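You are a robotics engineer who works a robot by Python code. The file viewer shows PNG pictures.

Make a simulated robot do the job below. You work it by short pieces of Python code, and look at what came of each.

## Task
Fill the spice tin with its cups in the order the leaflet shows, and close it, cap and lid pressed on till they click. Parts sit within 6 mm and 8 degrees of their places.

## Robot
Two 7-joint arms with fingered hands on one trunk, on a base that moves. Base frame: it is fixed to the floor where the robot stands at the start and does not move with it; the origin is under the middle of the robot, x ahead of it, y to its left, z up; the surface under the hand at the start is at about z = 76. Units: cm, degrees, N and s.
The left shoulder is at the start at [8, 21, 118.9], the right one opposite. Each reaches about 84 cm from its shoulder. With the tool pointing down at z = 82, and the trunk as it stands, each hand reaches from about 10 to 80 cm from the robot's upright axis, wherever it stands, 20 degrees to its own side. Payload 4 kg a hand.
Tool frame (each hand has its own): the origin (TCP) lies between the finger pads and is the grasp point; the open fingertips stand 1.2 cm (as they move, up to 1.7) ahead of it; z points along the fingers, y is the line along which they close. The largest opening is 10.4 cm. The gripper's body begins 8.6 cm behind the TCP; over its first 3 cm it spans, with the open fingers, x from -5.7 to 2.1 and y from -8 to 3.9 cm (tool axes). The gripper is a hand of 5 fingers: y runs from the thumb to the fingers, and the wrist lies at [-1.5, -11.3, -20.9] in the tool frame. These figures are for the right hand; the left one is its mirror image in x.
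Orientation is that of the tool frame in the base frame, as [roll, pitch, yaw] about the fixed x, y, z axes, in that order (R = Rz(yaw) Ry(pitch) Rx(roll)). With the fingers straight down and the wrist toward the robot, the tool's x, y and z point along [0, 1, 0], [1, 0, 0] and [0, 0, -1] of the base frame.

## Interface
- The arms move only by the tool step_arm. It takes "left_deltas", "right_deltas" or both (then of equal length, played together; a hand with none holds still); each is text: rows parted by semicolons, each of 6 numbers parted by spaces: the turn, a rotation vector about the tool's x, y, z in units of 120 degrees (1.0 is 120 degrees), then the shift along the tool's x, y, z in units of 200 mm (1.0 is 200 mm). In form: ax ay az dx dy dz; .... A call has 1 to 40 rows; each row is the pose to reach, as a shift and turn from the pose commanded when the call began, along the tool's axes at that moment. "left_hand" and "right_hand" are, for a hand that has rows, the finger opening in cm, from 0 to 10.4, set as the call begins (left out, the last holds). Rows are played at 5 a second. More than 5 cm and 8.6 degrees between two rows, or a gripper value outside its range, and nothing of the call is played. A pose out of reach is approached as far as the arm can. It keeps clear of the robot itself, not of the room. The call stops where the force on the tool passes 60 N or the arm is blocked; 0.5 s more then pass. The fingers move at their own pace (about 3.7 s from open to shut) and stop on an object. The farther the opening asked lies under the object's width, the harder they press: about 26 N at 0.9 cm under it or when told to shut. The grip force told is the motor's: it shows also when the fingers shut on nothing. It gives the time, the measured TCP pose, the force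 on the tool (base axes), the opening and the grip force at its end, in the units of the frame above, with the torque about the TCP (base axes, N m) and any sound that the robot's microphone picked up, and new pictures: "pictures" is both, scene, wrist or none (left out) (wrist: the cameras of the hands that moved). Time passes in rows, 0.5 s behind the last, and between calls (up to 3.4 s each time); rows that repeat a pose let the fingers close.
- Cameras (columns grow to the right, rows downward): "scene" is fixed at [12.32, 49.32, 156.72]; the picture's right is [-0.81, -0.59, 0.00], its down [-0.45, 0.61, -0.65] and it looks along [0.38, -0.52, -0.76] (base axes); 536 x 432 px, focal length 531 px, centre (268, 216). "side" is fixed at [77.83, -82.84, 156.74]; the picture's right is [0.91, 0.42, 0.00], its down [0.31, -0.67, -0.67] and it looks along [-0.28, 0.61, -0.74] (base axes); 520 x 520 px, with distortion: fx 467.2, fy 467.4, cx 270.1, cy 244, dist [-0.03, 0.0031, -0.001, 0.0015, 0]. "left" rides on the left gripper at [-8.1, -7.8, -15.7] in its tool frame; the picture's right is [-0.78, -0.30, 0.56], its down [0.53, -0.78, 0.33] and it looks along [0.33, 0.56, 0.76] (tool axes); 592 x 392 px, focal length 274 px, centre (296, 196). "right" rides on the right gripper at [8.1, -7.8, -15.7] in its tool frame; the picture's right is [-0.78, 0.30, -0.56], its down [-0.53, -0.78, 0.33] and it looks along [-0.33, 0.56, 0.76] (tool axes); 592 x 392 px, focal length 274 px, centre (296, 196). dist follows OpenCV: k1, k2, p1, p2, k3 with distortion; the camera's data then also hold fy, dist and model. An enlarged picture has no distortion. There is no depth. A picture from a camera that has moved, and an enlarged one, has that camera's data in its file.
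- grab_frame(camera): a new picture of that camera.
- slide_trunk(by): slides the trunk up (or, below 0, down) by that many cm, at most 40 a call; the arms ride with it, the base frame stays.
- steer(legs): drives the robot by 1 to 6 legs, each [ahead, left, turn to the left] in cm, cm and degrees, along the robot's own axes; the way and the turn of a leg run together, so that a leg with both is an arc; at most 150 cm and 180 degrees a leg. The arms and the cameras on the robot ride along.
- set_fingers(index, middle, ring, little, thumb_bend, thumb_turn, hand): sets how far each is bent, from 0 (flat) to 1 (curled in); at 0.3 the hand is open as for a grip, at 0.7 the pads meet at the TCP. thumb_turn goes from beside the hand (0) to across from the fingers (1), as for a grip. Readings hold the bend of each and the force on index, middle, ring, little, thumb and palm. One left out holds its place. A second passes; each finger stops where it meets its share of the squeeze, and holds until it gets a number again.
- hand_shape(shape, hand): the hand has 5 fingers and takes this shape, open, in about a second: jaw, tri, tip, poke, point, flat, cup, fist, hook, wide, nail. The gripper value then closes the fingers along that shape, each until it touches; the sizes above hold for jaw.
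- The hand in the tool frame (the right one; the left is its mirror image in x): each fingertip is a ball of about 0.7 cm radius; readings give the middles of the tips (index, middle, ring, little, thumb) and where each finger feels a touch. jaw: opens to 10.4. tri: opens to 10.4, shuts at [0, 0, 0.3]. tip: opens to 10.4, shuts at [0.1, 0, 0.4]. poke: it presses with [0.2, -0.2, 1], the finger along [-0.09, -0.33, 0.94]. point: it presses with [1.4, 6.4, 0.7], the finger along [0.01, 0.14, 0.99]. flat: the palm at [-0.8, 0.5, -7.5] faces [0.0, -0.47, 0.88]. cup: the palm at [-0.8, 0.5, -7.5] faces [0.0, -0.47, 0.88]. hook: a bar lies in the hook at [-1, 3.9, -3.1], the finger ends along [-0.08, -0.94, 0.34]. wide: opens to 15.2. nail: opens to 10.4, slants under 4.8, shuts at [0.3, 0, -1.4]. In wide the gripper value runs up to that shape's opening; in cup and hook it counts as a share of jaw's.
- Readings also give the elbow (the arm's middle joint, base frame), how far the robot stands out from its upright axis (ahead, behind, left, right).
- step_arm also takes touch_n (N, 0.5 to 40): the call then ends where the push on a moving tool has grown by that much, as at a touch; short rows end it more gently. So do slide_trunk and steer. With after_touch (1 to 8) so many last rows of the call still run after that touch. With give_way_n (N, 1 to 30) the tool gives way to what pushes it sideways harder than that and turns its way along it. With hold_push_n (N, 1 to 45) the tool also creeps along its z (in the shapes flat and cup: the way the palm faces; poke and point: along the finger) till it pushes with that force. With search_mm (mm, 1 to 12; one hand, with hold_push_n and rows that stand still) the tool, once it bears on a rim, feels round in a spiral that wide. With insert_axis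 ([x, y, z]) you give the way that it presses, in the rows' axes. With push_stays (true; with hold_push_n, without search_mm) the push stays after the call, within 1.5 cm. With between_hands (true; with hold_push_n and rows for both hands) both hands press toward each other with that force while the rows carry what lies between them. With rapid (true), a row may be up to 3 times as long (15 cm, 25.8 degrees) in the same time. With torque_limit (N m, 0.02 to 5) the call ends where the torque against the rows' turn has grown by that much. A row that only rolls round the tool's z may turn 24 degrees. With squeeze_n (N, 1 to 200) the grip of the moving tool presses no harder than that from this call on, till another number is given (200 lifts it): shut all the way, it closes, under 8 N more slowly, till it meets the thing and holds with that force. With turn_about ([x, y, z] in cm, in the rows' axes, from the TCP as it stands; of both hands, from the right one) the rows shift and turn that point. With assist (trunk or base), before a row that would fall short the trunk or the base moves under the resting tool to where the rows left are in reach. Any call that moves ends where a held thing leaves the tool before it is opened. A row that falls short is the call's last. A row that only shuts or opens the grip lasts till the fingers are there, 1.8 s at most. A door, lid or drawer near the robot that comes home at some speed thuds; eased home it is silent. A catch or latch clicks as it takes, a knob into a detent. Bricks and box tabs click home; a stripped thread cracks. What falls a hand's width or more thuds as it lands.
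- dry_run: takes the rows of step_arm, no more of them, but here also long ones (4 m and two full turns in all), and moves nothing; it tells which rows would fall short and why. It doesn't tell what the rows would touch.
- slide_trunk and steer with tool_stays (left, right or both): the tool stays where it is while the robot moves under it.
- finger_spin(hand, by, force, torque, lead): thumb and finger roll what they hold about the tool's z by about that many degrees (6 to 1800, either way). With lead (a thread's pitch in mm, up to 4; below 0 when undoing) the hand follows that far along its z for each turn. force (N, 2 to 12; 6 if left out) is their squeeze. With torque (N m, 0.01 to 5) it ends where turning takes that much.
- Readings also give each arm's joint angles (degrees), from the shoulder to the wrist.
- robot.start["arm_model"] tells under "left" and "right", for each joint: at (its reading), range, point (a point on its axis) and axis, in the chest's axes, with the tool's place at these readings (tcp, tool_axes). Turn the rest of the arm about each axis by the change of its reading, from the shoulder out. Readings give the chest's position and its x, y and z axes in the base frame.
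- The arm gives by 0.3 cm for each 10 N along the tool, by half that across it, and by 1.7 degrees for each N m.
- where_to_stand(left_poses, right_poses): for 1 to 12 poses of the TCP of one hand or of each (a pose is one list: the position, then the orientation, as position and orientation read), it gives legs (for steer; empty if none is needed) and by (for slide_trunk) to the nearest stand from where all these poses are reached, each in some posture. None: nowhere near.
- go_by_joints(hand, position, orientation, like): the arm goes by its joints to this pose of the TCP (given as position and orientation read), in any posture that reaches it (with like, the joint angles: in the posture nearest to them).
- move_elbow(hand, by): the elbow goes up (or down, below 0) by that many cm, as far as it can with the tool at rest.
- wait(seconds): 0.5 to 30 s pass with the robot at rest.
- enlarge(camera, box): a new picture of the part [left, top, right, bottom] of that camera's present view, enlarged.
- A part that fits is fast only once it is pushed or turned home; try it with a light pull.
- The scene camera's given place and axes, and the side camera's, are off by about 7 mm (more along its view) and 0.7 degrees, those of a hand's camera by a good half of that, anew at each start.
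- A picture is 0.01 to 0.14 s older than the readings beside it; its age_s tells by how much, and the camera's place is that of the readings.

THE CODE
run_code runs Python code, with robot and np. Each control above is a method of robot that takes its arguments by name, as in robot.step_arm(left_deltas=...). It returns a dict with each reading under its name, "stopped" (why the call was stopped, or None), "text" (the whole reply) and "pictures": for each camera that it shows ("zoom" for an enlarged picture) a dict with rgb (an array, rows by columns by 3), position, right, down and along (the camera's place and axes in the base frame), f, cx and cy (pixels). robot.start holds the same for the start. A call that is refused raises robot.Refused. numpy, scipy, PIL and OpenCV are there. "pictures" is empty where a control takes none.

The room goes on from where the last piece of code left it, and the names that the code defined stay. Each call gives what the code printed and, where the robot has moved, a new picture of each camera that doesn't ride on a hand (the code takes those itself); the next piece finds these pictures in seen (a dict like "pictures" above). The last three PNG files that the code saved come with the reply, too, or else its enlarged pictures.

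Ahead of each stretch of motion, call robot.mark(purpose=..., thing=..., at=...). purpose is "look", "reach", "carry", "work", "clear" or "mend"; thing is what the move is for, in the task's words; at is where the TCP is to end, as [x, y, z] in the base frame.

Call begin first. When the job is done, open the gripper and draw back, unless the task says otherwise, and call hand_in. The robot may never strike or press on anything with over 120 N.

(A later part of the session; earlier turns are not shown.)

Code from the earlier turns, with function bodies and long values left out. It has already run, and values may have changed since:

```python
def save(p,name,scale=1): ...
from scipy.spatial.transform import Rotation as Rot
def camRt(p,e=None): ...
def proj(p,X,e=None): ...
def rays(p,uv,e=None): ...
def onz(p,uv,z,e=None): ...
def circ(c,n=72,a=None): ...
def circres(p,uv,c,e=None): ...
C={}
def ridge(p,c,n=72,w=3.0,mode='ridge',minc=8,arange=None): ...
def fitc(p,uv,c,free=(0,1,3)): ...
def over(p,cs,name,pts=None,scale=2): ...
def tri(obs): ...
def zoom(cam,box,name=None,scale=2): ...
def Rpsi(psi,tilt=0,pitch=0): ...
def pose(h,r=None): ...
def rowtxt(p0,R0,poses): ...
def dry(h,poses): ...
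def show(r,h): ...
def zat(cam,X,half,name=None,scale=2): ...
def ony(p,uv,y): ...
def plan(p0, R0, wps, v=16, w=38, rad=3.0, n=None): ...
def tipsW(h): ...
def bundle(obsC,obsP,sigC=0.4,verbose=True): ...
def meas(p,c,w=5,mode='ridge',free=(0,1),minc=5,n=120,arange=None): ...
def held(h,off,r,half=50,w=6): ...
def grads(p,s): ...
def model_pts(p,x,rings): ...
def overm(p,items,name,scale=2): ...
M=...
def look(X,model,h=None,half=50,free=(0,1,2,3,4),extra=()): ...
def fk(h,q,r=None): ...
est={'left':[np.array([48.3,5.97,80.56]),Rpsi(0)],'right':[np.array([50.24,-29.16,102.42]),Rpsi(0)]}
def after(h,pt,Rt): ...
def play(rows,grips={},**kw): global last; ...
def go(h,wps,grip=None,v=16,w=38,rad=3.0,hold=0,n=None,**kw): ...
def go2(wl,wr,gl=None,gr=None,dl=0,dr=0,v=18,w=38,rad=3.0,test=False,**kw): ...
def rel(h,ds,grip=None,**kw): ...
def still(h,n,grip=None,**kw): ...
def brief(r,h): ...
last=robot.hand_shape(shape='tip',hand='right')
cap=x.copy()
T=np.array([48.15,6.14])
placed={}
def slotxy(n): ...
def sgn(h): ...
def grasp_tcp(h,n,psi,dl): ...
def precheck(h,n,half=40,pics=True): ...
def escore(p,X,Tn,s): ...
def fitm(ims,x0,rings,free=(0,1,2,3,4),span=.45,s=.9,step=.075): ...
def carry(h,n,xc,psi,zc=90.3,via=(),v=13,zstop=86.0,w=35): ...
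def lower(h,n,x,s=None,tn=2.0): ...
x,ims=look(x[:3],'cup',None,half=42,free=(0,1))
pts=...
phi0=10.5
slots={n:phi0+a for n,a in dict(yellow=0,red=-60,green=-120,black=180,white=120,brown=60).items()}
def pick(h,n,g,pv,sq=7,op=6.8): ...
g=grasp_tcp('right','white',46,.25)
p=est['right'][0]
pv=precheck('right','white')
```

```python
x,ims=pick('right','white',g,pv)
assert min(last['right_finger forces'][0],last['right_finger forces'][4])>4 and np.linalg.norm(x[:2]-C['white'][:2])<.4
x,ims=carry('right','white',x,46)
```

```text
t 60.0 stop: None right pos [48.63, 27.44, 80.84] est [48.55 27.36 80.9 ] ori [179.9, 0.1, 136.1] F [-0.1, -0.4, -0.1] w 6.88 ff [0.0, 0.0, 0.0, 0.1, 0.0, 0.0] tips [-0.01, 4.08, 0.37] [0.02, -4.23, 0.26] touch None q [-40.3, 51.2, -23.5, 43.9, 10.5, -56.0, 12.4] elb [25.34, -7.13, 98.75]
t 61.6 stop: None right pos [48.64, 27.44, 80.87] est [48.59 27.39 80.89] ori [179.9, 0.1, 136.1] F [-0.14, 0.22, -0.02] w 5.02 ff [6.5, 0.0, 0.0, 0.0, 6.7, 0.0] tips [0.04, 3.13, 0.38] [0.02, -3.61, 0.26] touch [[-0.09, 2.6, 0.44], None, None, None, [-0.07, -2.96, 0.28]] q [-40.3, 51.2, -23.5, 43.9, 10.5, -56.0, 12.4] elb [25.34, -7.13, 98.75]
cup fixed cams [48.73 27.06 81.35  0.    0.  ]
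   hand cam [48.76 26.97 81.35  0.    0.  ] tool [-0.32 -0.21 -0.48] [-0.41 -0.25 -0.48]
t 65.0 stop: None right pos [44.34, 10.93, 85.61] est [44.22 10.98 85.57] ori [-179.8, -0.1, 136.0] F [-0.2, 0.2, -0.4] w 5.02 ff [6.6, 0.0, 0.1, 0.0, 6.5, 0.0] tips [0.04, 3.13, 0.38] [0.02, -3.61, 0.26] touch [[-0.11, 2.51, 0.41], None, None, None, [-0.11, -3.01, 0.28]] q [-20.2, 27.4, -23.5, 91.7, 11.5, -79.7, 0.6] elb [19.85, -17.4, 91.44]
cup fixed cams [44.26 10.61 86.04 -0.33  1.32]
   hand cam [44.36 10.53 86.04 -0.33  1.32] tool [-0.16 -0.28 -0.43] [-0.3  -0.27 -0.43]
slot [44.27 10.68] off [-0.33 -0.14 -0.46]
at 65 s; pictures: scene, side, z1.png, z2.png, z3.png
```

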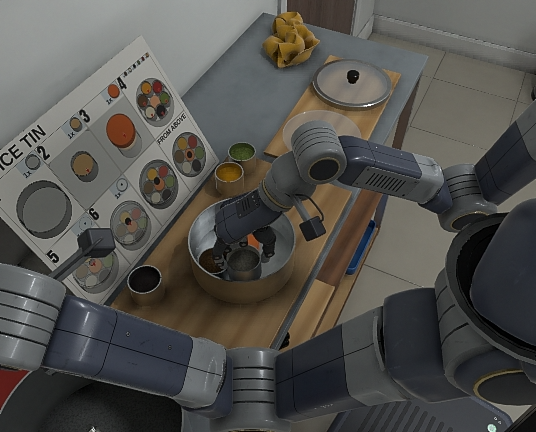

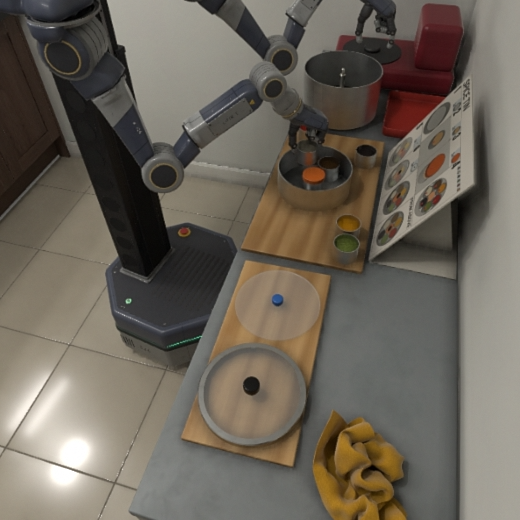

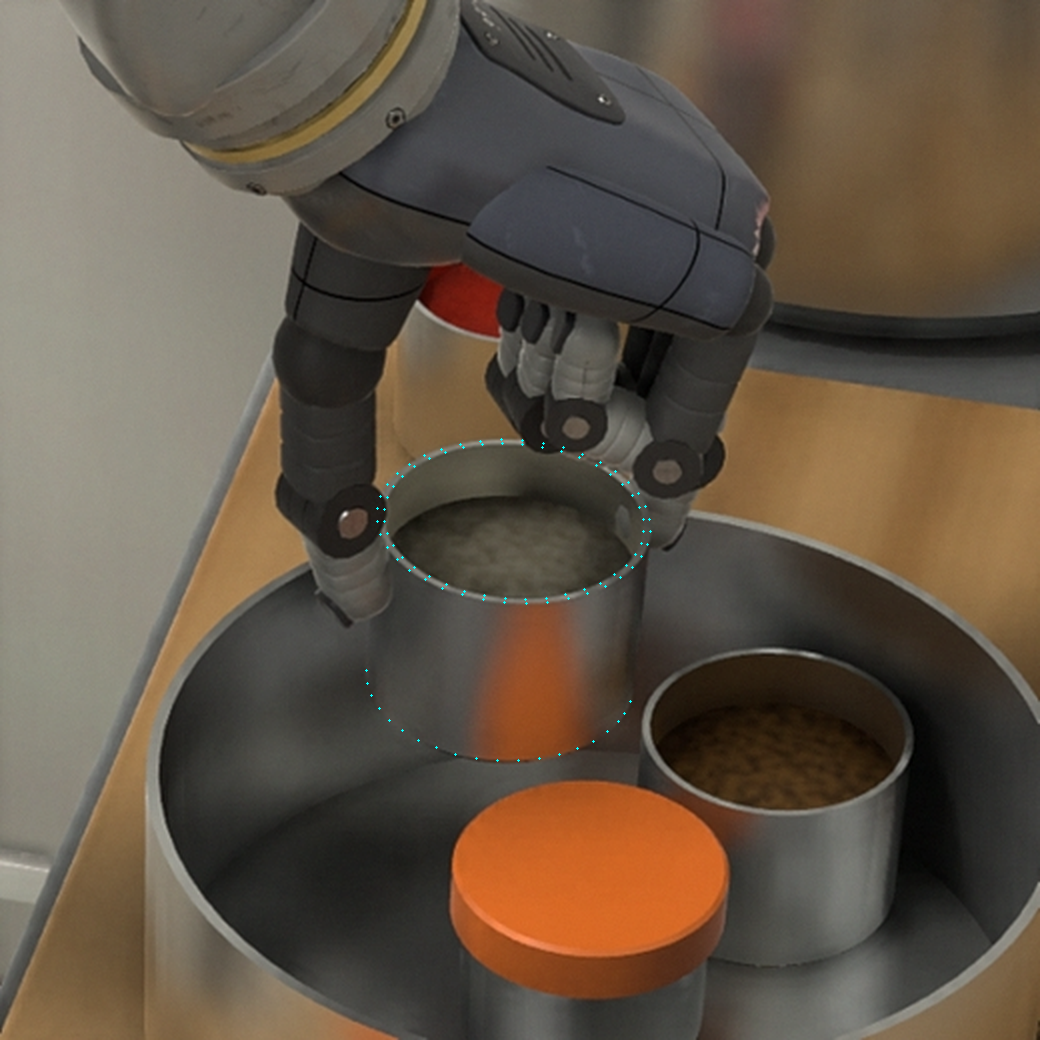

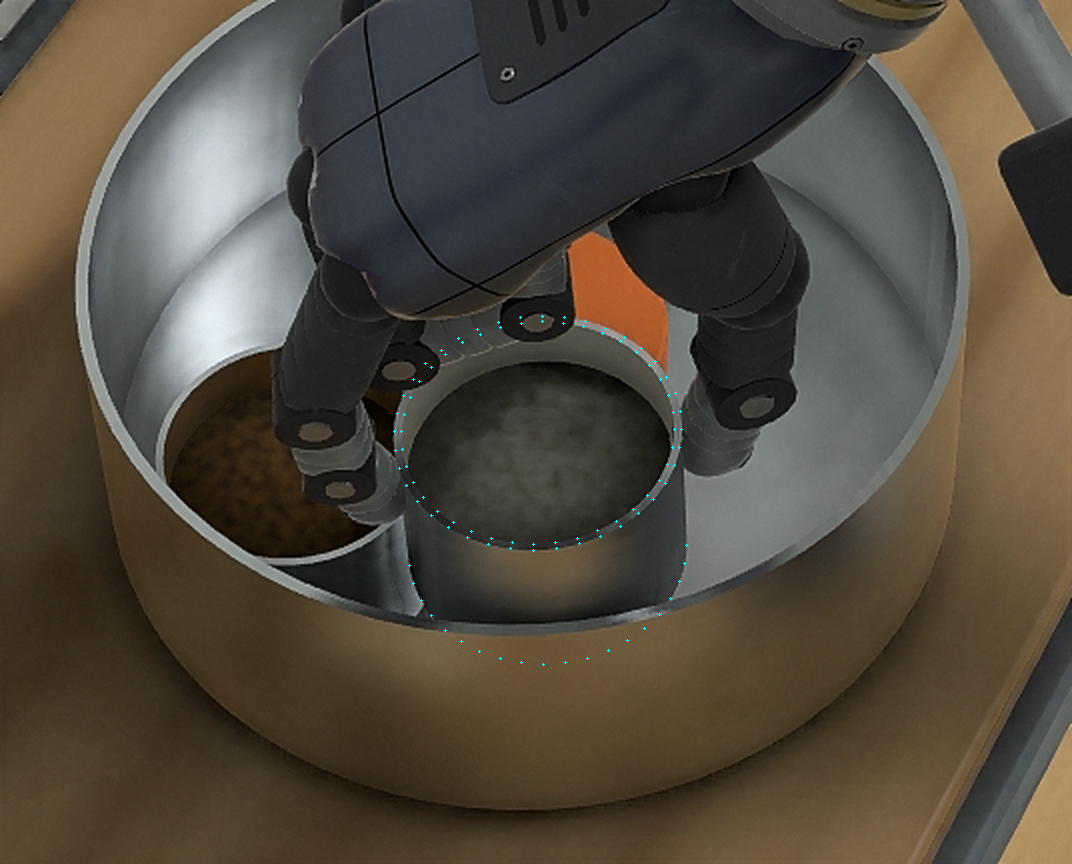

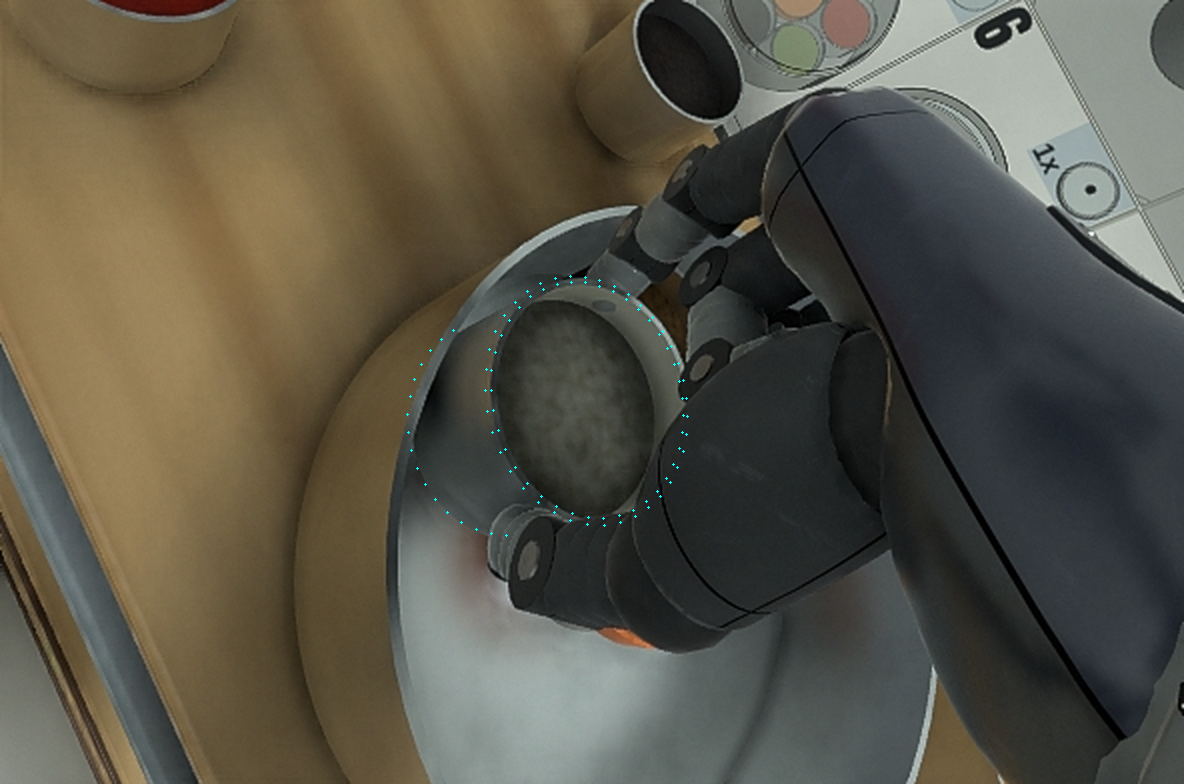

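```python
x,ims=lower('right','white',x,s=np.array([44.22,10.66]))
```

```text
corr [0.02 0.06] 4.31979142826296
t 68.5 stop: stopped in row 14 (right hand): the force on the tool changed by as much as was asked; the commanded pose now lies on the row's line, as far along as the tool got right pos [44.13, 10.97, 81.29] est [44.13 10.97 81.29] ori [-179.9, -0.1, 136.0] F [-0.2, -0.5, -0.1] w 5.02 ff [6.7, 0.0, 0.0, 0.0, 6.6, 0.0] tips [0.04, 3.13, 0.38] [0.02, -3.61, 0.26] touch [[-0.11, 2.62, 0.4], None, None, None, [-0.05, -2.99, 0.38]] q [-19.9, 23.5, -24.0, 87.6, 10.3, -72.0, -0.7] elb [17.76, -18.32, 90.73]
cup fixed cams [44.24 10.7  81.75 -0.66 -0.03]
   hand cam [44.47 10.59 81.75 -0.66 -0.03] tool [-0.27 -0.12 -0.46] [-0.51 -0.04 -0.46]
at 68 s; pictures: scene, side, z1.png, z2.png, z3.png
```

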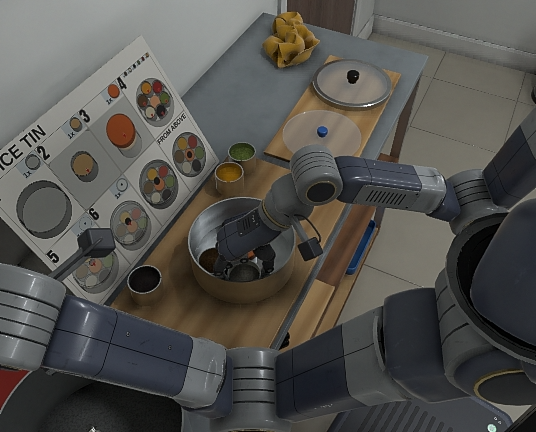

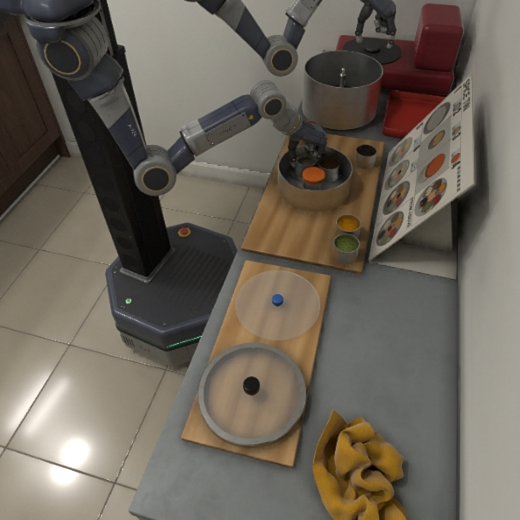

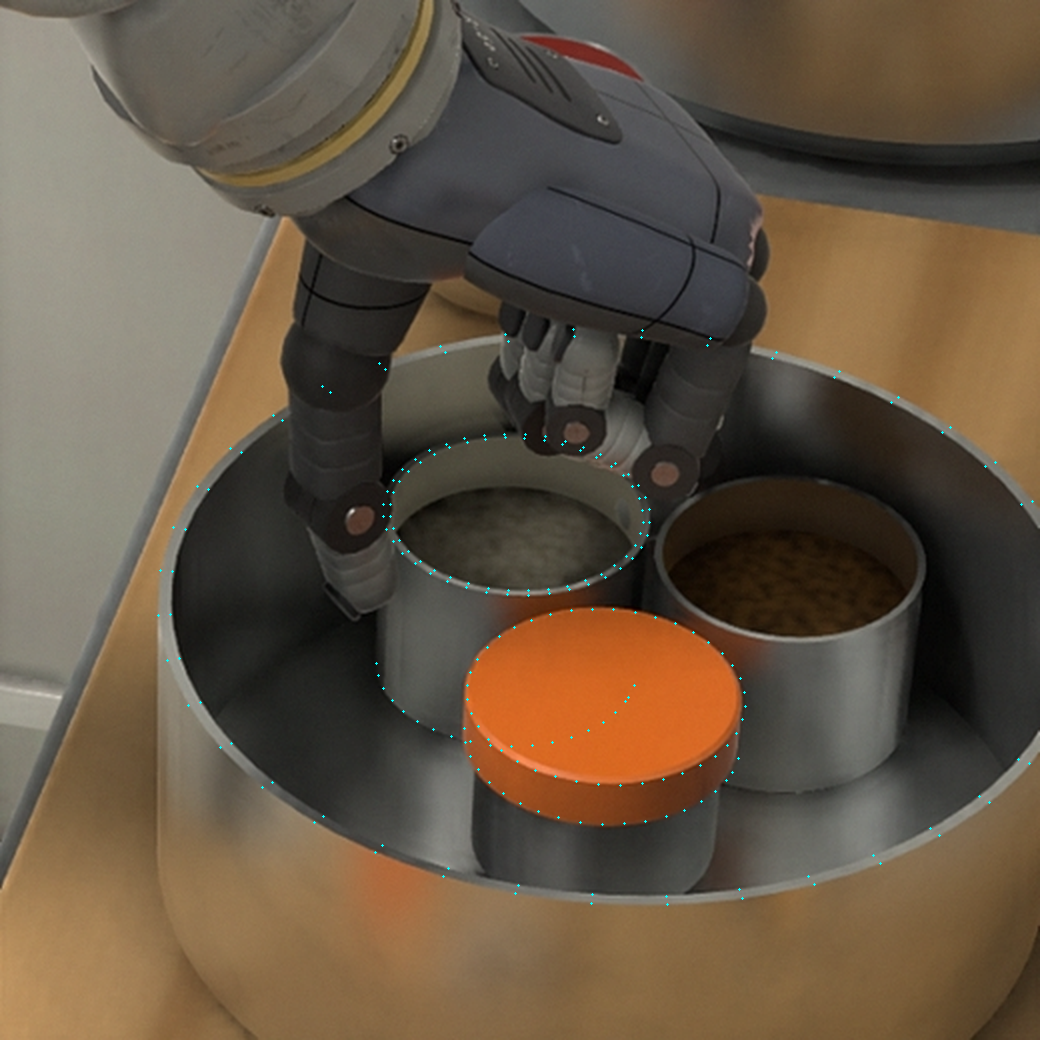

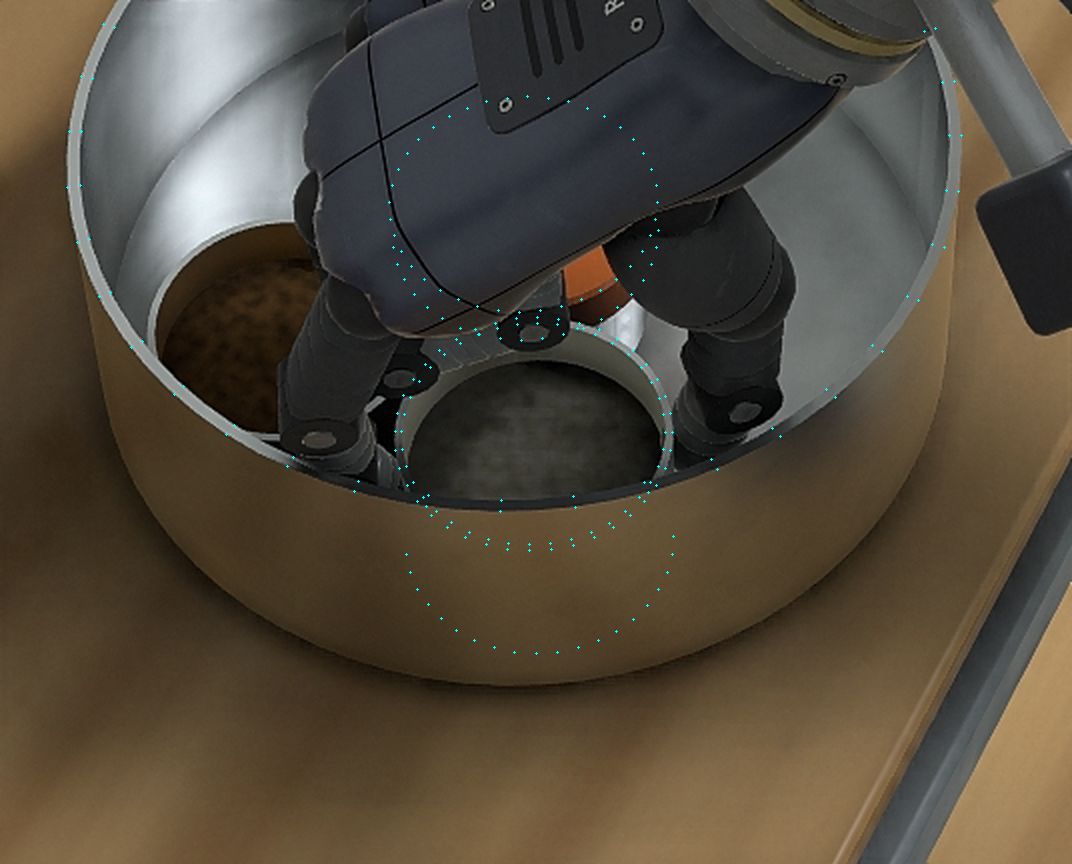

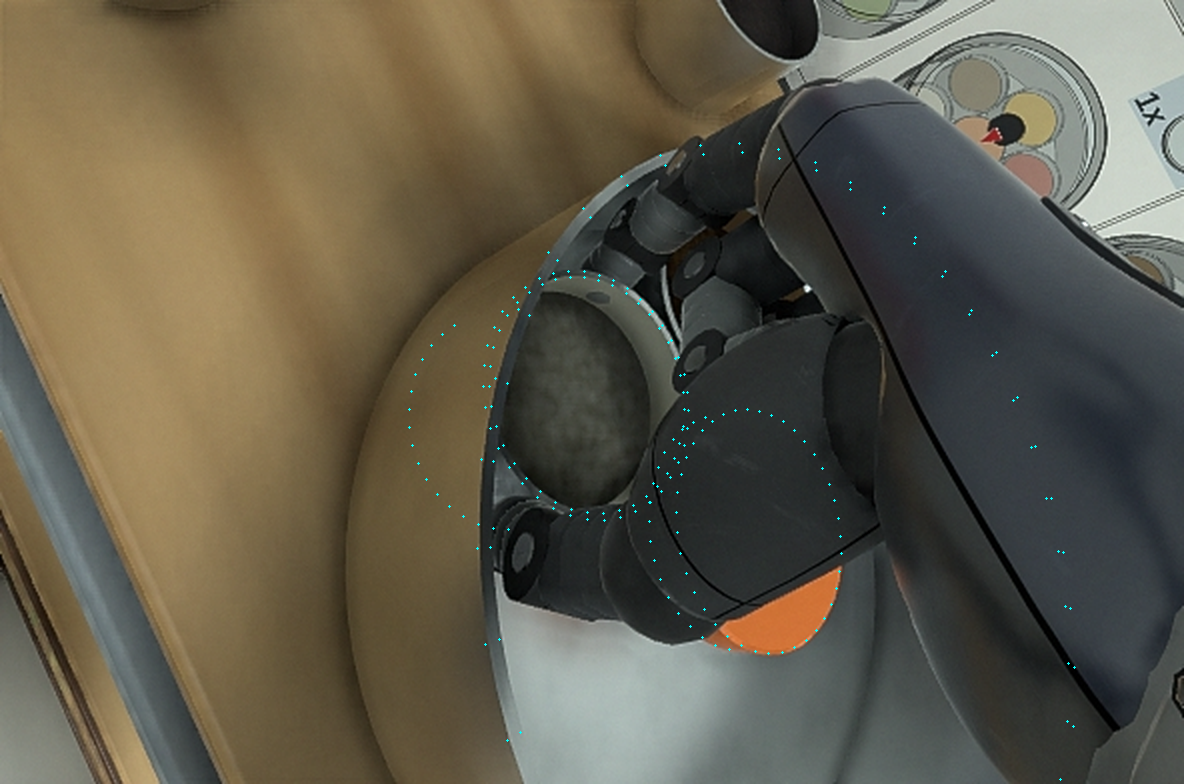

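```python
def release(h,n,op=5.85):
    p=est[h][0];robot.mark(purpose='clear',thing=n+' cup',at=[p[0],p[1],88])
    still(h,2,grip=op)
    assert max(last[h+'_finger forces'])<1.0
def survey(names,pics=False):
    ims=[zat('side',np.r_[T,82.5],45),zat('scene',np.r_[T,82.5],52)]
    for n in names:
        x0=placed[n][:3] if n in placed else np.r_[slotxy(n),81.72];x0=np.r_[x0[:2],81.73]
        placed[n]=fitm(ims,x0,M['cup'][:2],(0,1),span=.3)
        d=placed[n][:2]-T;print(n,placed[n][:2],'err',placed[n][:2]-slotxy(n),'r %.2f phi %.1f'%(np.hypot(*d),(np.degrees(np.arctan2(d[1],d[0]))-slots[n]+180)%360-180))
    xc=fitm(ims,cap[:3],M['cap'][:1],(0,1),span=.3);xt=fitm(ims,C['tin'][:3],M['tin'],(0,1),span=.3);print('cap',xc,'tin',xt)
    if pics:
        for i,im in enumerate(ims): overm(im,[(placed[n],M['cup'][:2]) for n in names]+[(xc,M['cap'][:1]),(xt,M['tin'])],'z%d.png'%(i+1))
placed['white']=x
g=grasp_tcp('right','black',70,.25);p=est['right'][0];s=slotxy('black')
print(dry('right',[([p[0],p[1],88],Rpsi(46)),(g,Rpsi(70)),([*s,90],Rpsi(106)),([*s,81],Rpsi(106))])['text'])
release('right','white')
robot.mark(purpose='reach',thing='black cup',at=list(g));p=est['right'][0]
go('right',[([p[0],p[1],88],Rpsi(46)),([g[0]-.3,g[1]-.3,88],Rpsi(68)),(g+[0,0,2.5],Rpsi(70))],v=12,rad=2.2)
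pv=precheck('right','black')
survey(['brown','white'])
```

```text
every row is in reach
right fingertips at the last pose, as now bent (base frame): [[41.5, 8.0, 80.6], [43.3, 5.0, 86.9], [44.8, 5.2, 87.6], [46.0, 5.6, 88.1], [43.3, 1.6, 80.7]]
t 69.8 stop: None right pos [44.13, 10.96, 81.27] est [44.13 10.97 81.28] ori [-179.8, -0.1, 136.0] F [-0.02, -0.22, -0.01] w 5.99 ff [0.4, 0.0, 0.0, 0.0, 0.2, 0.0] tips [0.02, 3.58, 0.31] [0.0, -3.8, 0.36] touch [[0.89, 4.8, -2.62], None, None, None, None] q [-19.9, 23.5, -24.0, 87.6, 10.3, -72.0, -0.7] elb [17.87, -18.6, 90.63]
t 73.7 stop: None right pos [57.12, 21.52, 83.39] est [57.05 21.58 83.41] ori [-179.9, 0.1, 159.9] F [-0.2, 0.7, -0.2] w 6.03 ff [0.0, 0.0, 0.0, 0.0, 0.0, 0.0] tips [0.03, 3.69, 0.41] [-0.08, -3.72, 0.34] touch None q [-30.1, 63.5, -17.7, 25.1, 38.4, -57.1, -39.8] elb [30.91, -8.71, 103.92]
hand by cam [57.14 21.53 83.39] read [57.12 21.52 83.39] est [57.05 21.58 83.41]
brown [50.02 11.66] err [-0.12 -0.11] r 5.83 phi 0.8
white [44.24 10.7 ] err [-0.04  0.02] r 6.01 phi 0.1
cap [48.02  6.07 81.59  0.    0.  ] tin [48.17  6.14 83.91  0.    0.  ]
at 74 s; pictures: scene, side, z1.png, z2.png, z3.png
```

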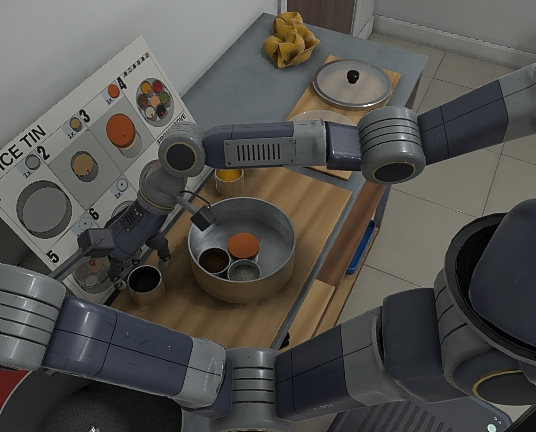

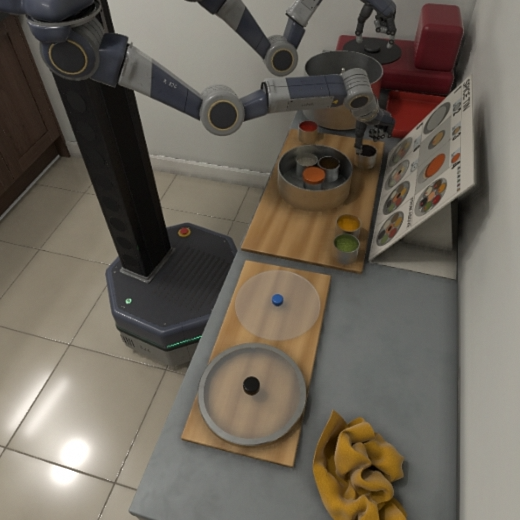

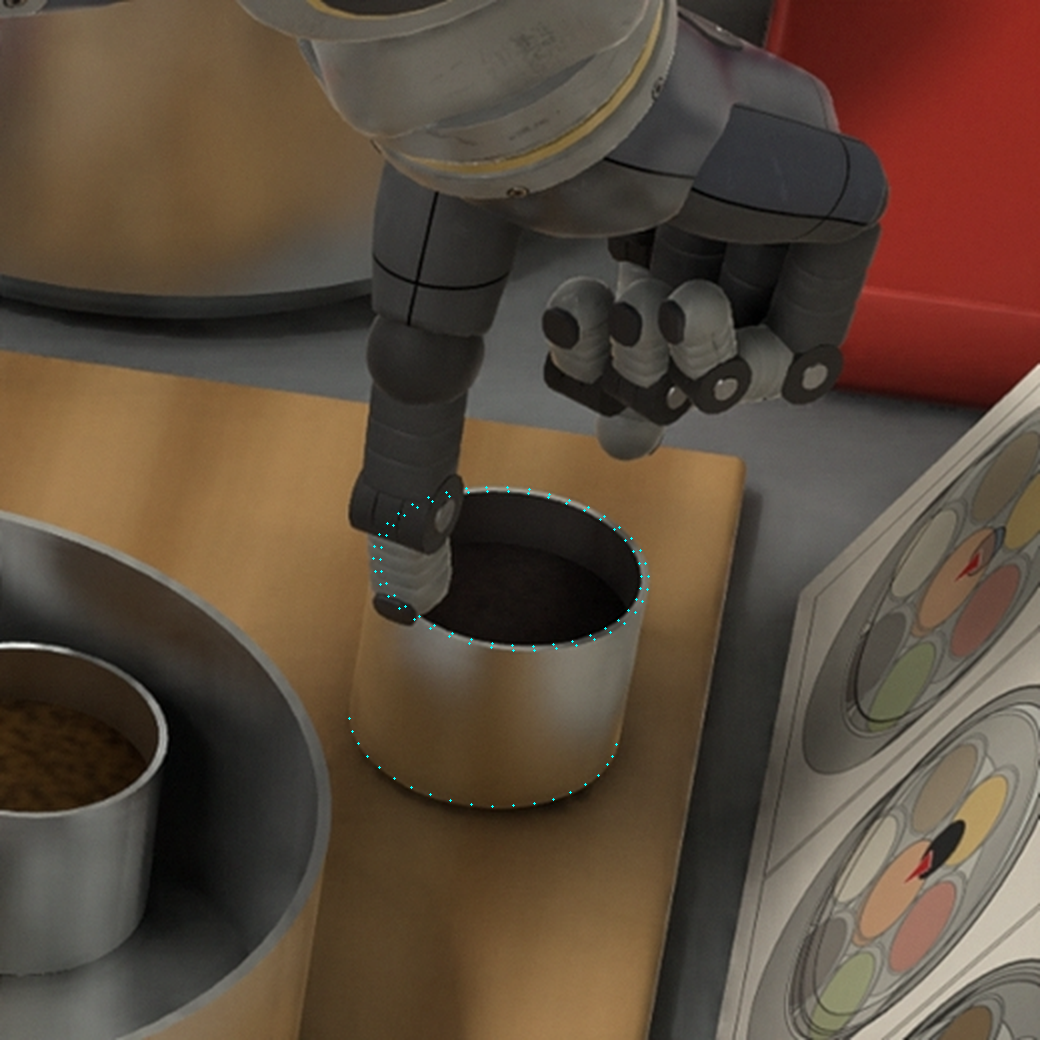

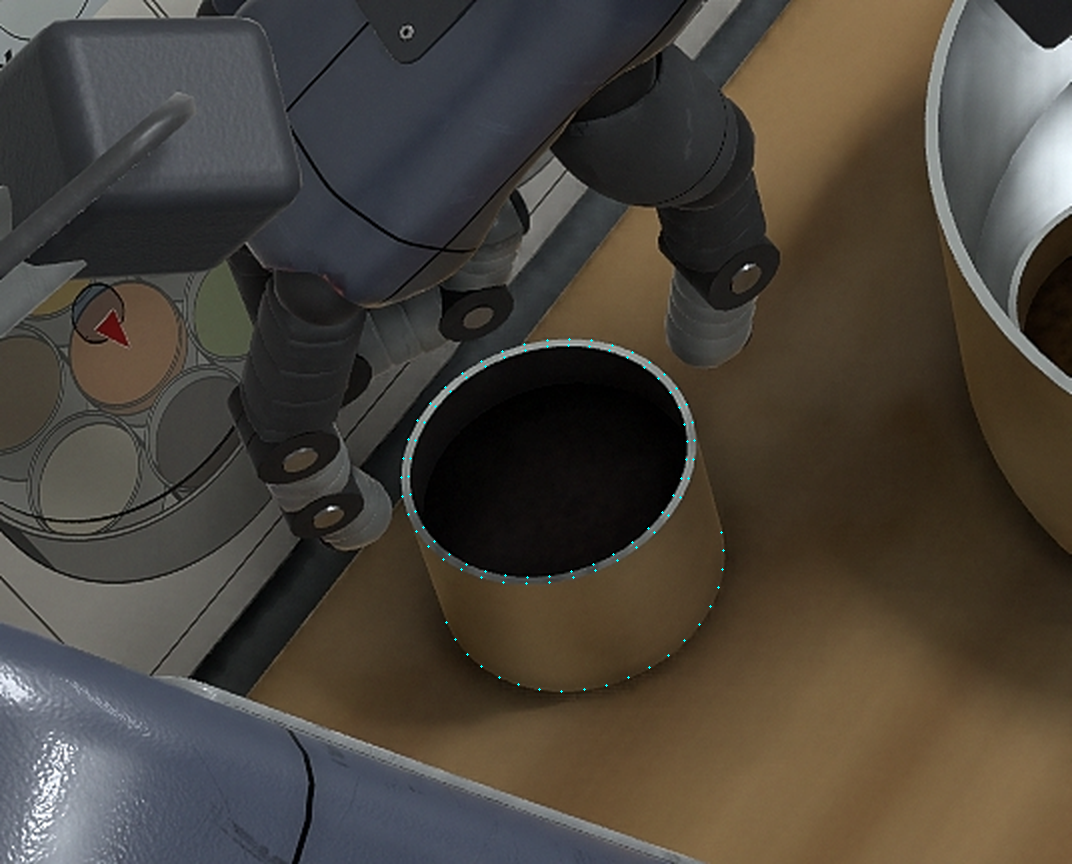

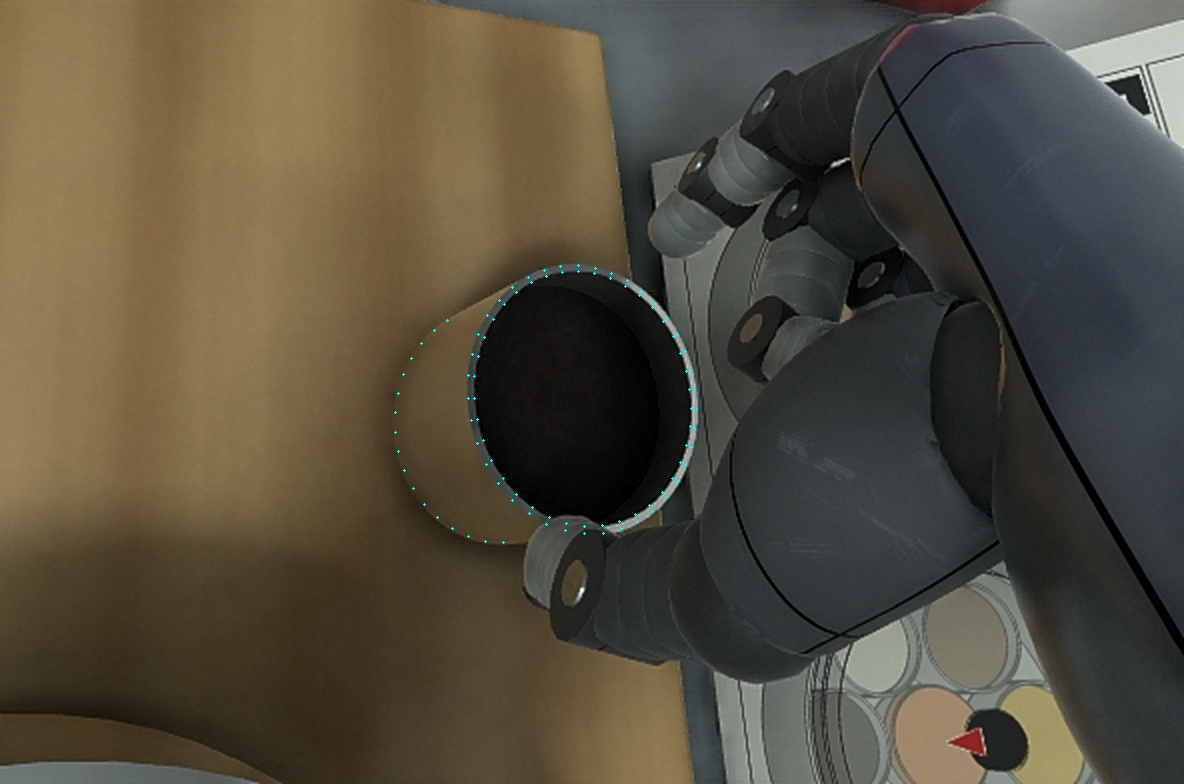

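```python
x,ims=pick('right','black',g,pv)
assert min(last['right_finger forces'][0],last['right_finger forces'][4])>4 and np.linalg.norm(x[:2]-C['black'][:2])<.4
x,ims=carry('right','black',x,103.5,v=14)
```

```text
t 75.5 stop: None right pos [56.88, 21.7, 81.16] est [56.96 21.65 81.02] ori [180.0, 0.1, 159.9] F [-1.0, -0.1, 0.0] w 6.88 ff [0.0, 0.0, 0.1, 0.1, 0.1, 0.1] tips [-0.02, 4.04, 0.4] [0.03, -4.15, 0.3] touch None q [-31.0, 63.0, -17.1, 21.3, 39.1, -53.5, -42.0] elb [30.36, -8.13, 104.02]
t 77.2 stop: None right pos [56.89, 21.65, 81.12] est [56.93 21.65 81.06] ori [-179.9, 0.1, 159.9] F [-0.16, 0.06, 0.0] w 5.08 ff [6.4, 0.0, 0.0, 0.0, 6.5, 0.0] tips [0.02, 3.2, 0.41] [0.04, -3.45, 0.37] touch [[0.05, 2.67, 0.43], None, None, None, [-0.11, -2.95, 0.38]] q [-31.0, 63.0, -17.1, 21.4, 39.1, -53.5, -42.0] elb [30.36, -8.13, 104.02]
cup fixed cams [57.21 21.49 81.32  0.    0.  ]
   hand cam [57.21 21.54 81.32  0.    0.  ] tool [-0.36 -0.04 -0.2 ] [-0.33  0.01 -0.2 ]
t 81.5 stop: None right pos [41.79, 5.09, 85.61] est [41.89  5.06 85.69] ori [-179.8, -0.1, -166.4] F [0.2, 0.3, -0.3] w 5.07 ff [6.7, 0.0, 0.0, 0.1, 6.4, 0.1] tips [0.02, 3.2, 0.41] [0.04, -3.45, 0.37] touch [[0.01, 2.7, 0.42], None, None, None, [-0.12, -2.97, 0.27]] q [-8.3, 33.3, -20.3, 82.5, 47.5, -99.3, -62.6] elb [22.6, -19.29, 93.04]
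cup fixed cams [42.21  5.09 85.89 -0.61  1.55]
   hand cam [42.29  5.16 85.89 -0.61  1.55] tool [-0.41 -0.1  -0.28] [-0.5  -0.05 -0.28]
slot [42.28  5.05] off [-0.32 -0.06 -0.26]
at 81 s; pictures: scene, side, z1.png, z2.png, z3.png
```

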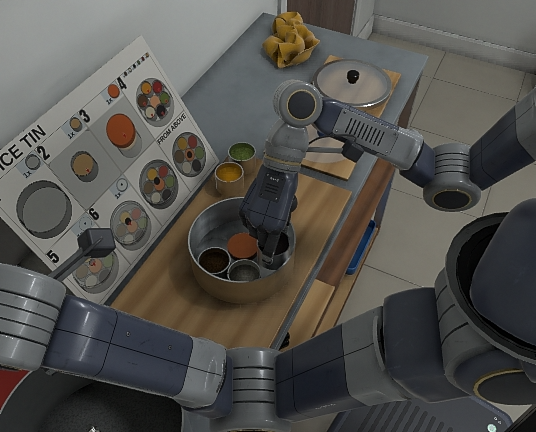

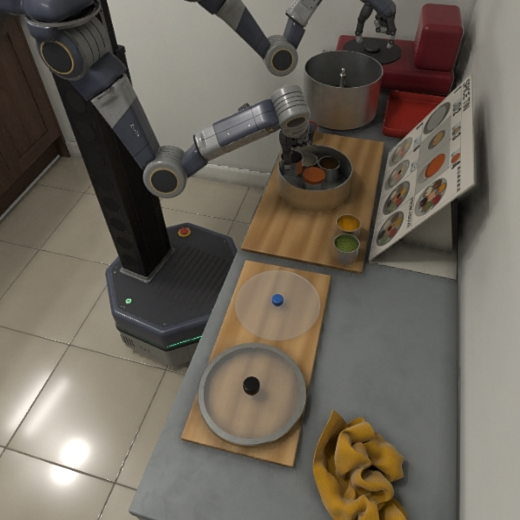

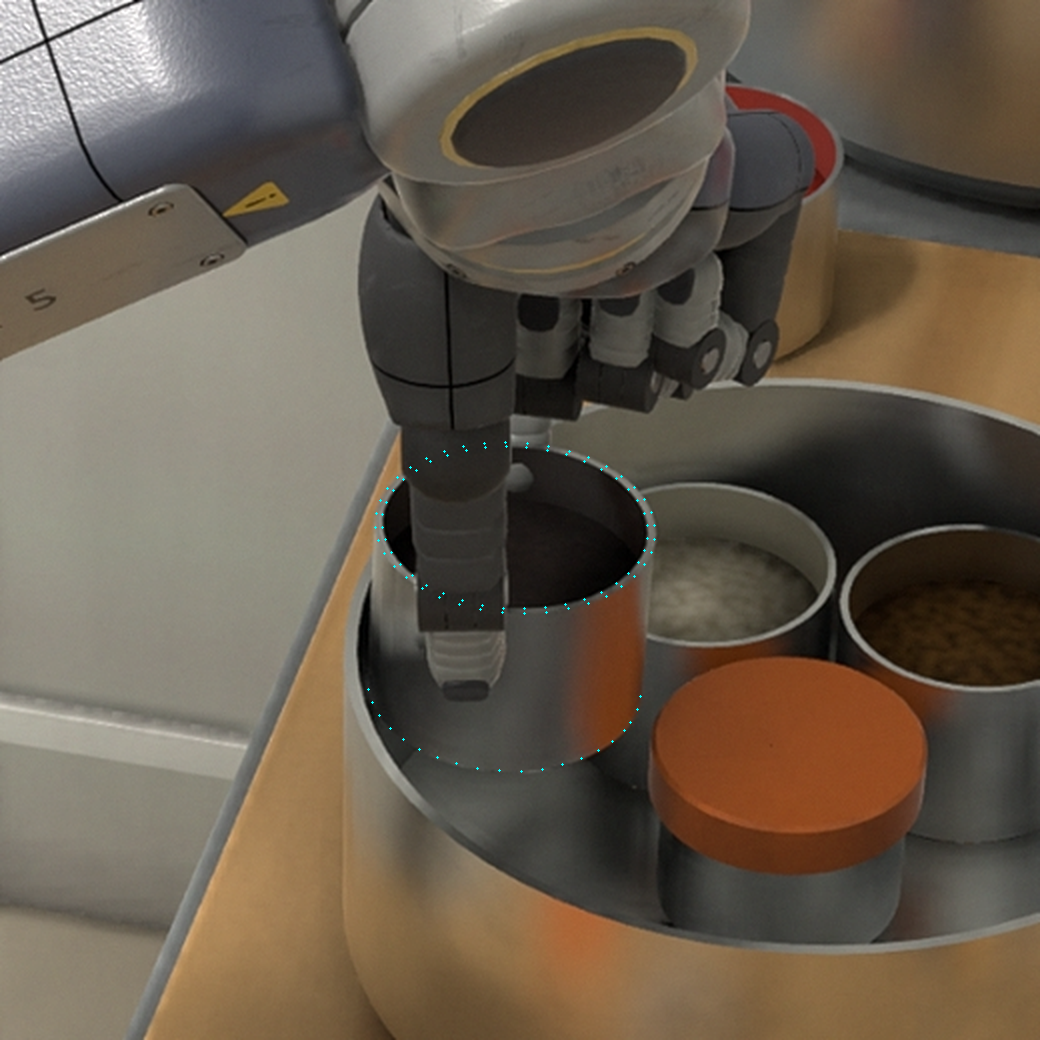

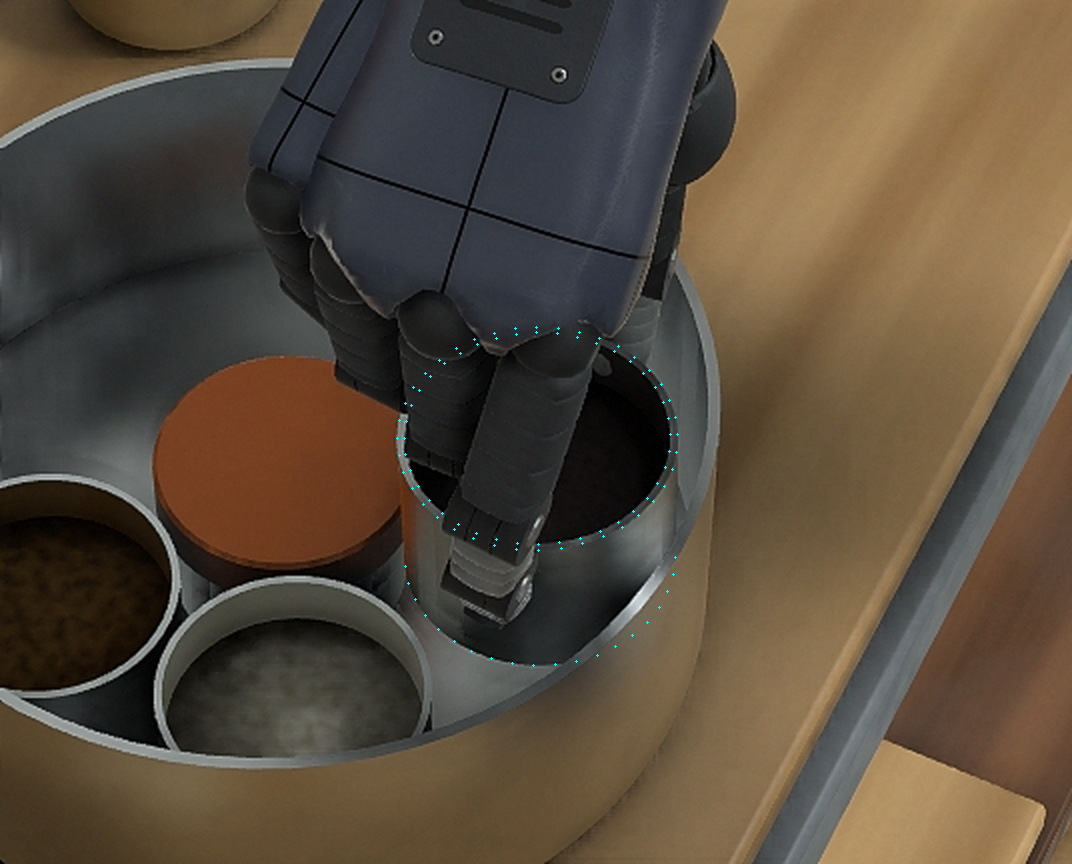

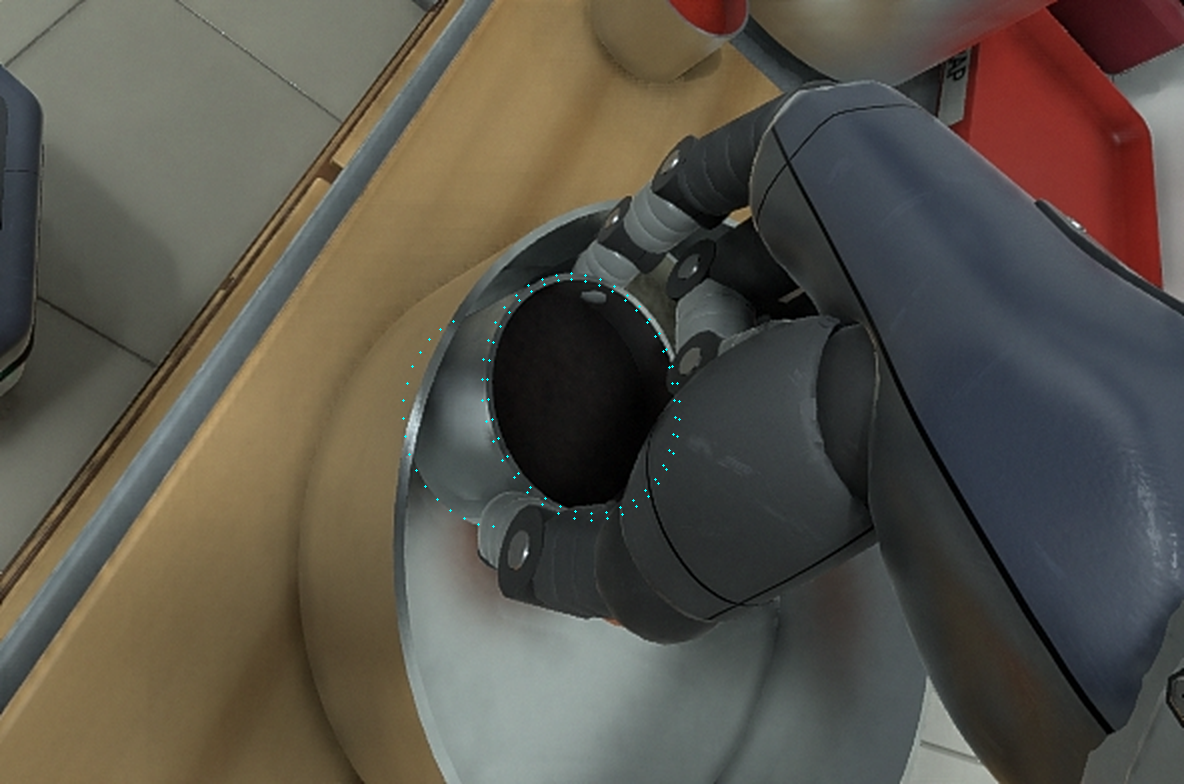

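```python
x,ims=lower('right','black',x,s=np.array([42.24,5.05]))
```

```text
corr [ 0.1  -0.01] 4.1729792767340115
t 85.0 stop: stopped in row 14 (right hand): the force on the tool changed by as much as was asked; the commanded pose now lies on the row's line, as far along as the tool got right pos [42.11, 5.08, 81.47] est [42.11  5.08 81.47] ori [-179.8, -0.1, -166.4] F [-0.3, -0.1, 1.2] w 5.03 ff [6.4, 0.0, 0.0, 0.0, 6.6, 0.1] tips [-0.13, 3.19, 0.38] [0.04, -3.45, 0.37] touch [[-0.09, 2.75, 0.39], None, None, None, [-0.04, -2.91, 0.26]] q [-8.1, 30.4, -21.0, 77.9, 46.2, -93.8, -67.7] elb [21.69, -19.52, 92.04]
cup fixed cams [42.56  5.17 81.74 -0.72 -0.46]
   hand cam [42.52  5.07 81.74 -0.72 -0.46] tool [-0.46 -0.02 -0.27] [-0.39 -0.1  -0.27]
at 85 s; pictures: scene, side, z1.png, z2.png, z3.png
```

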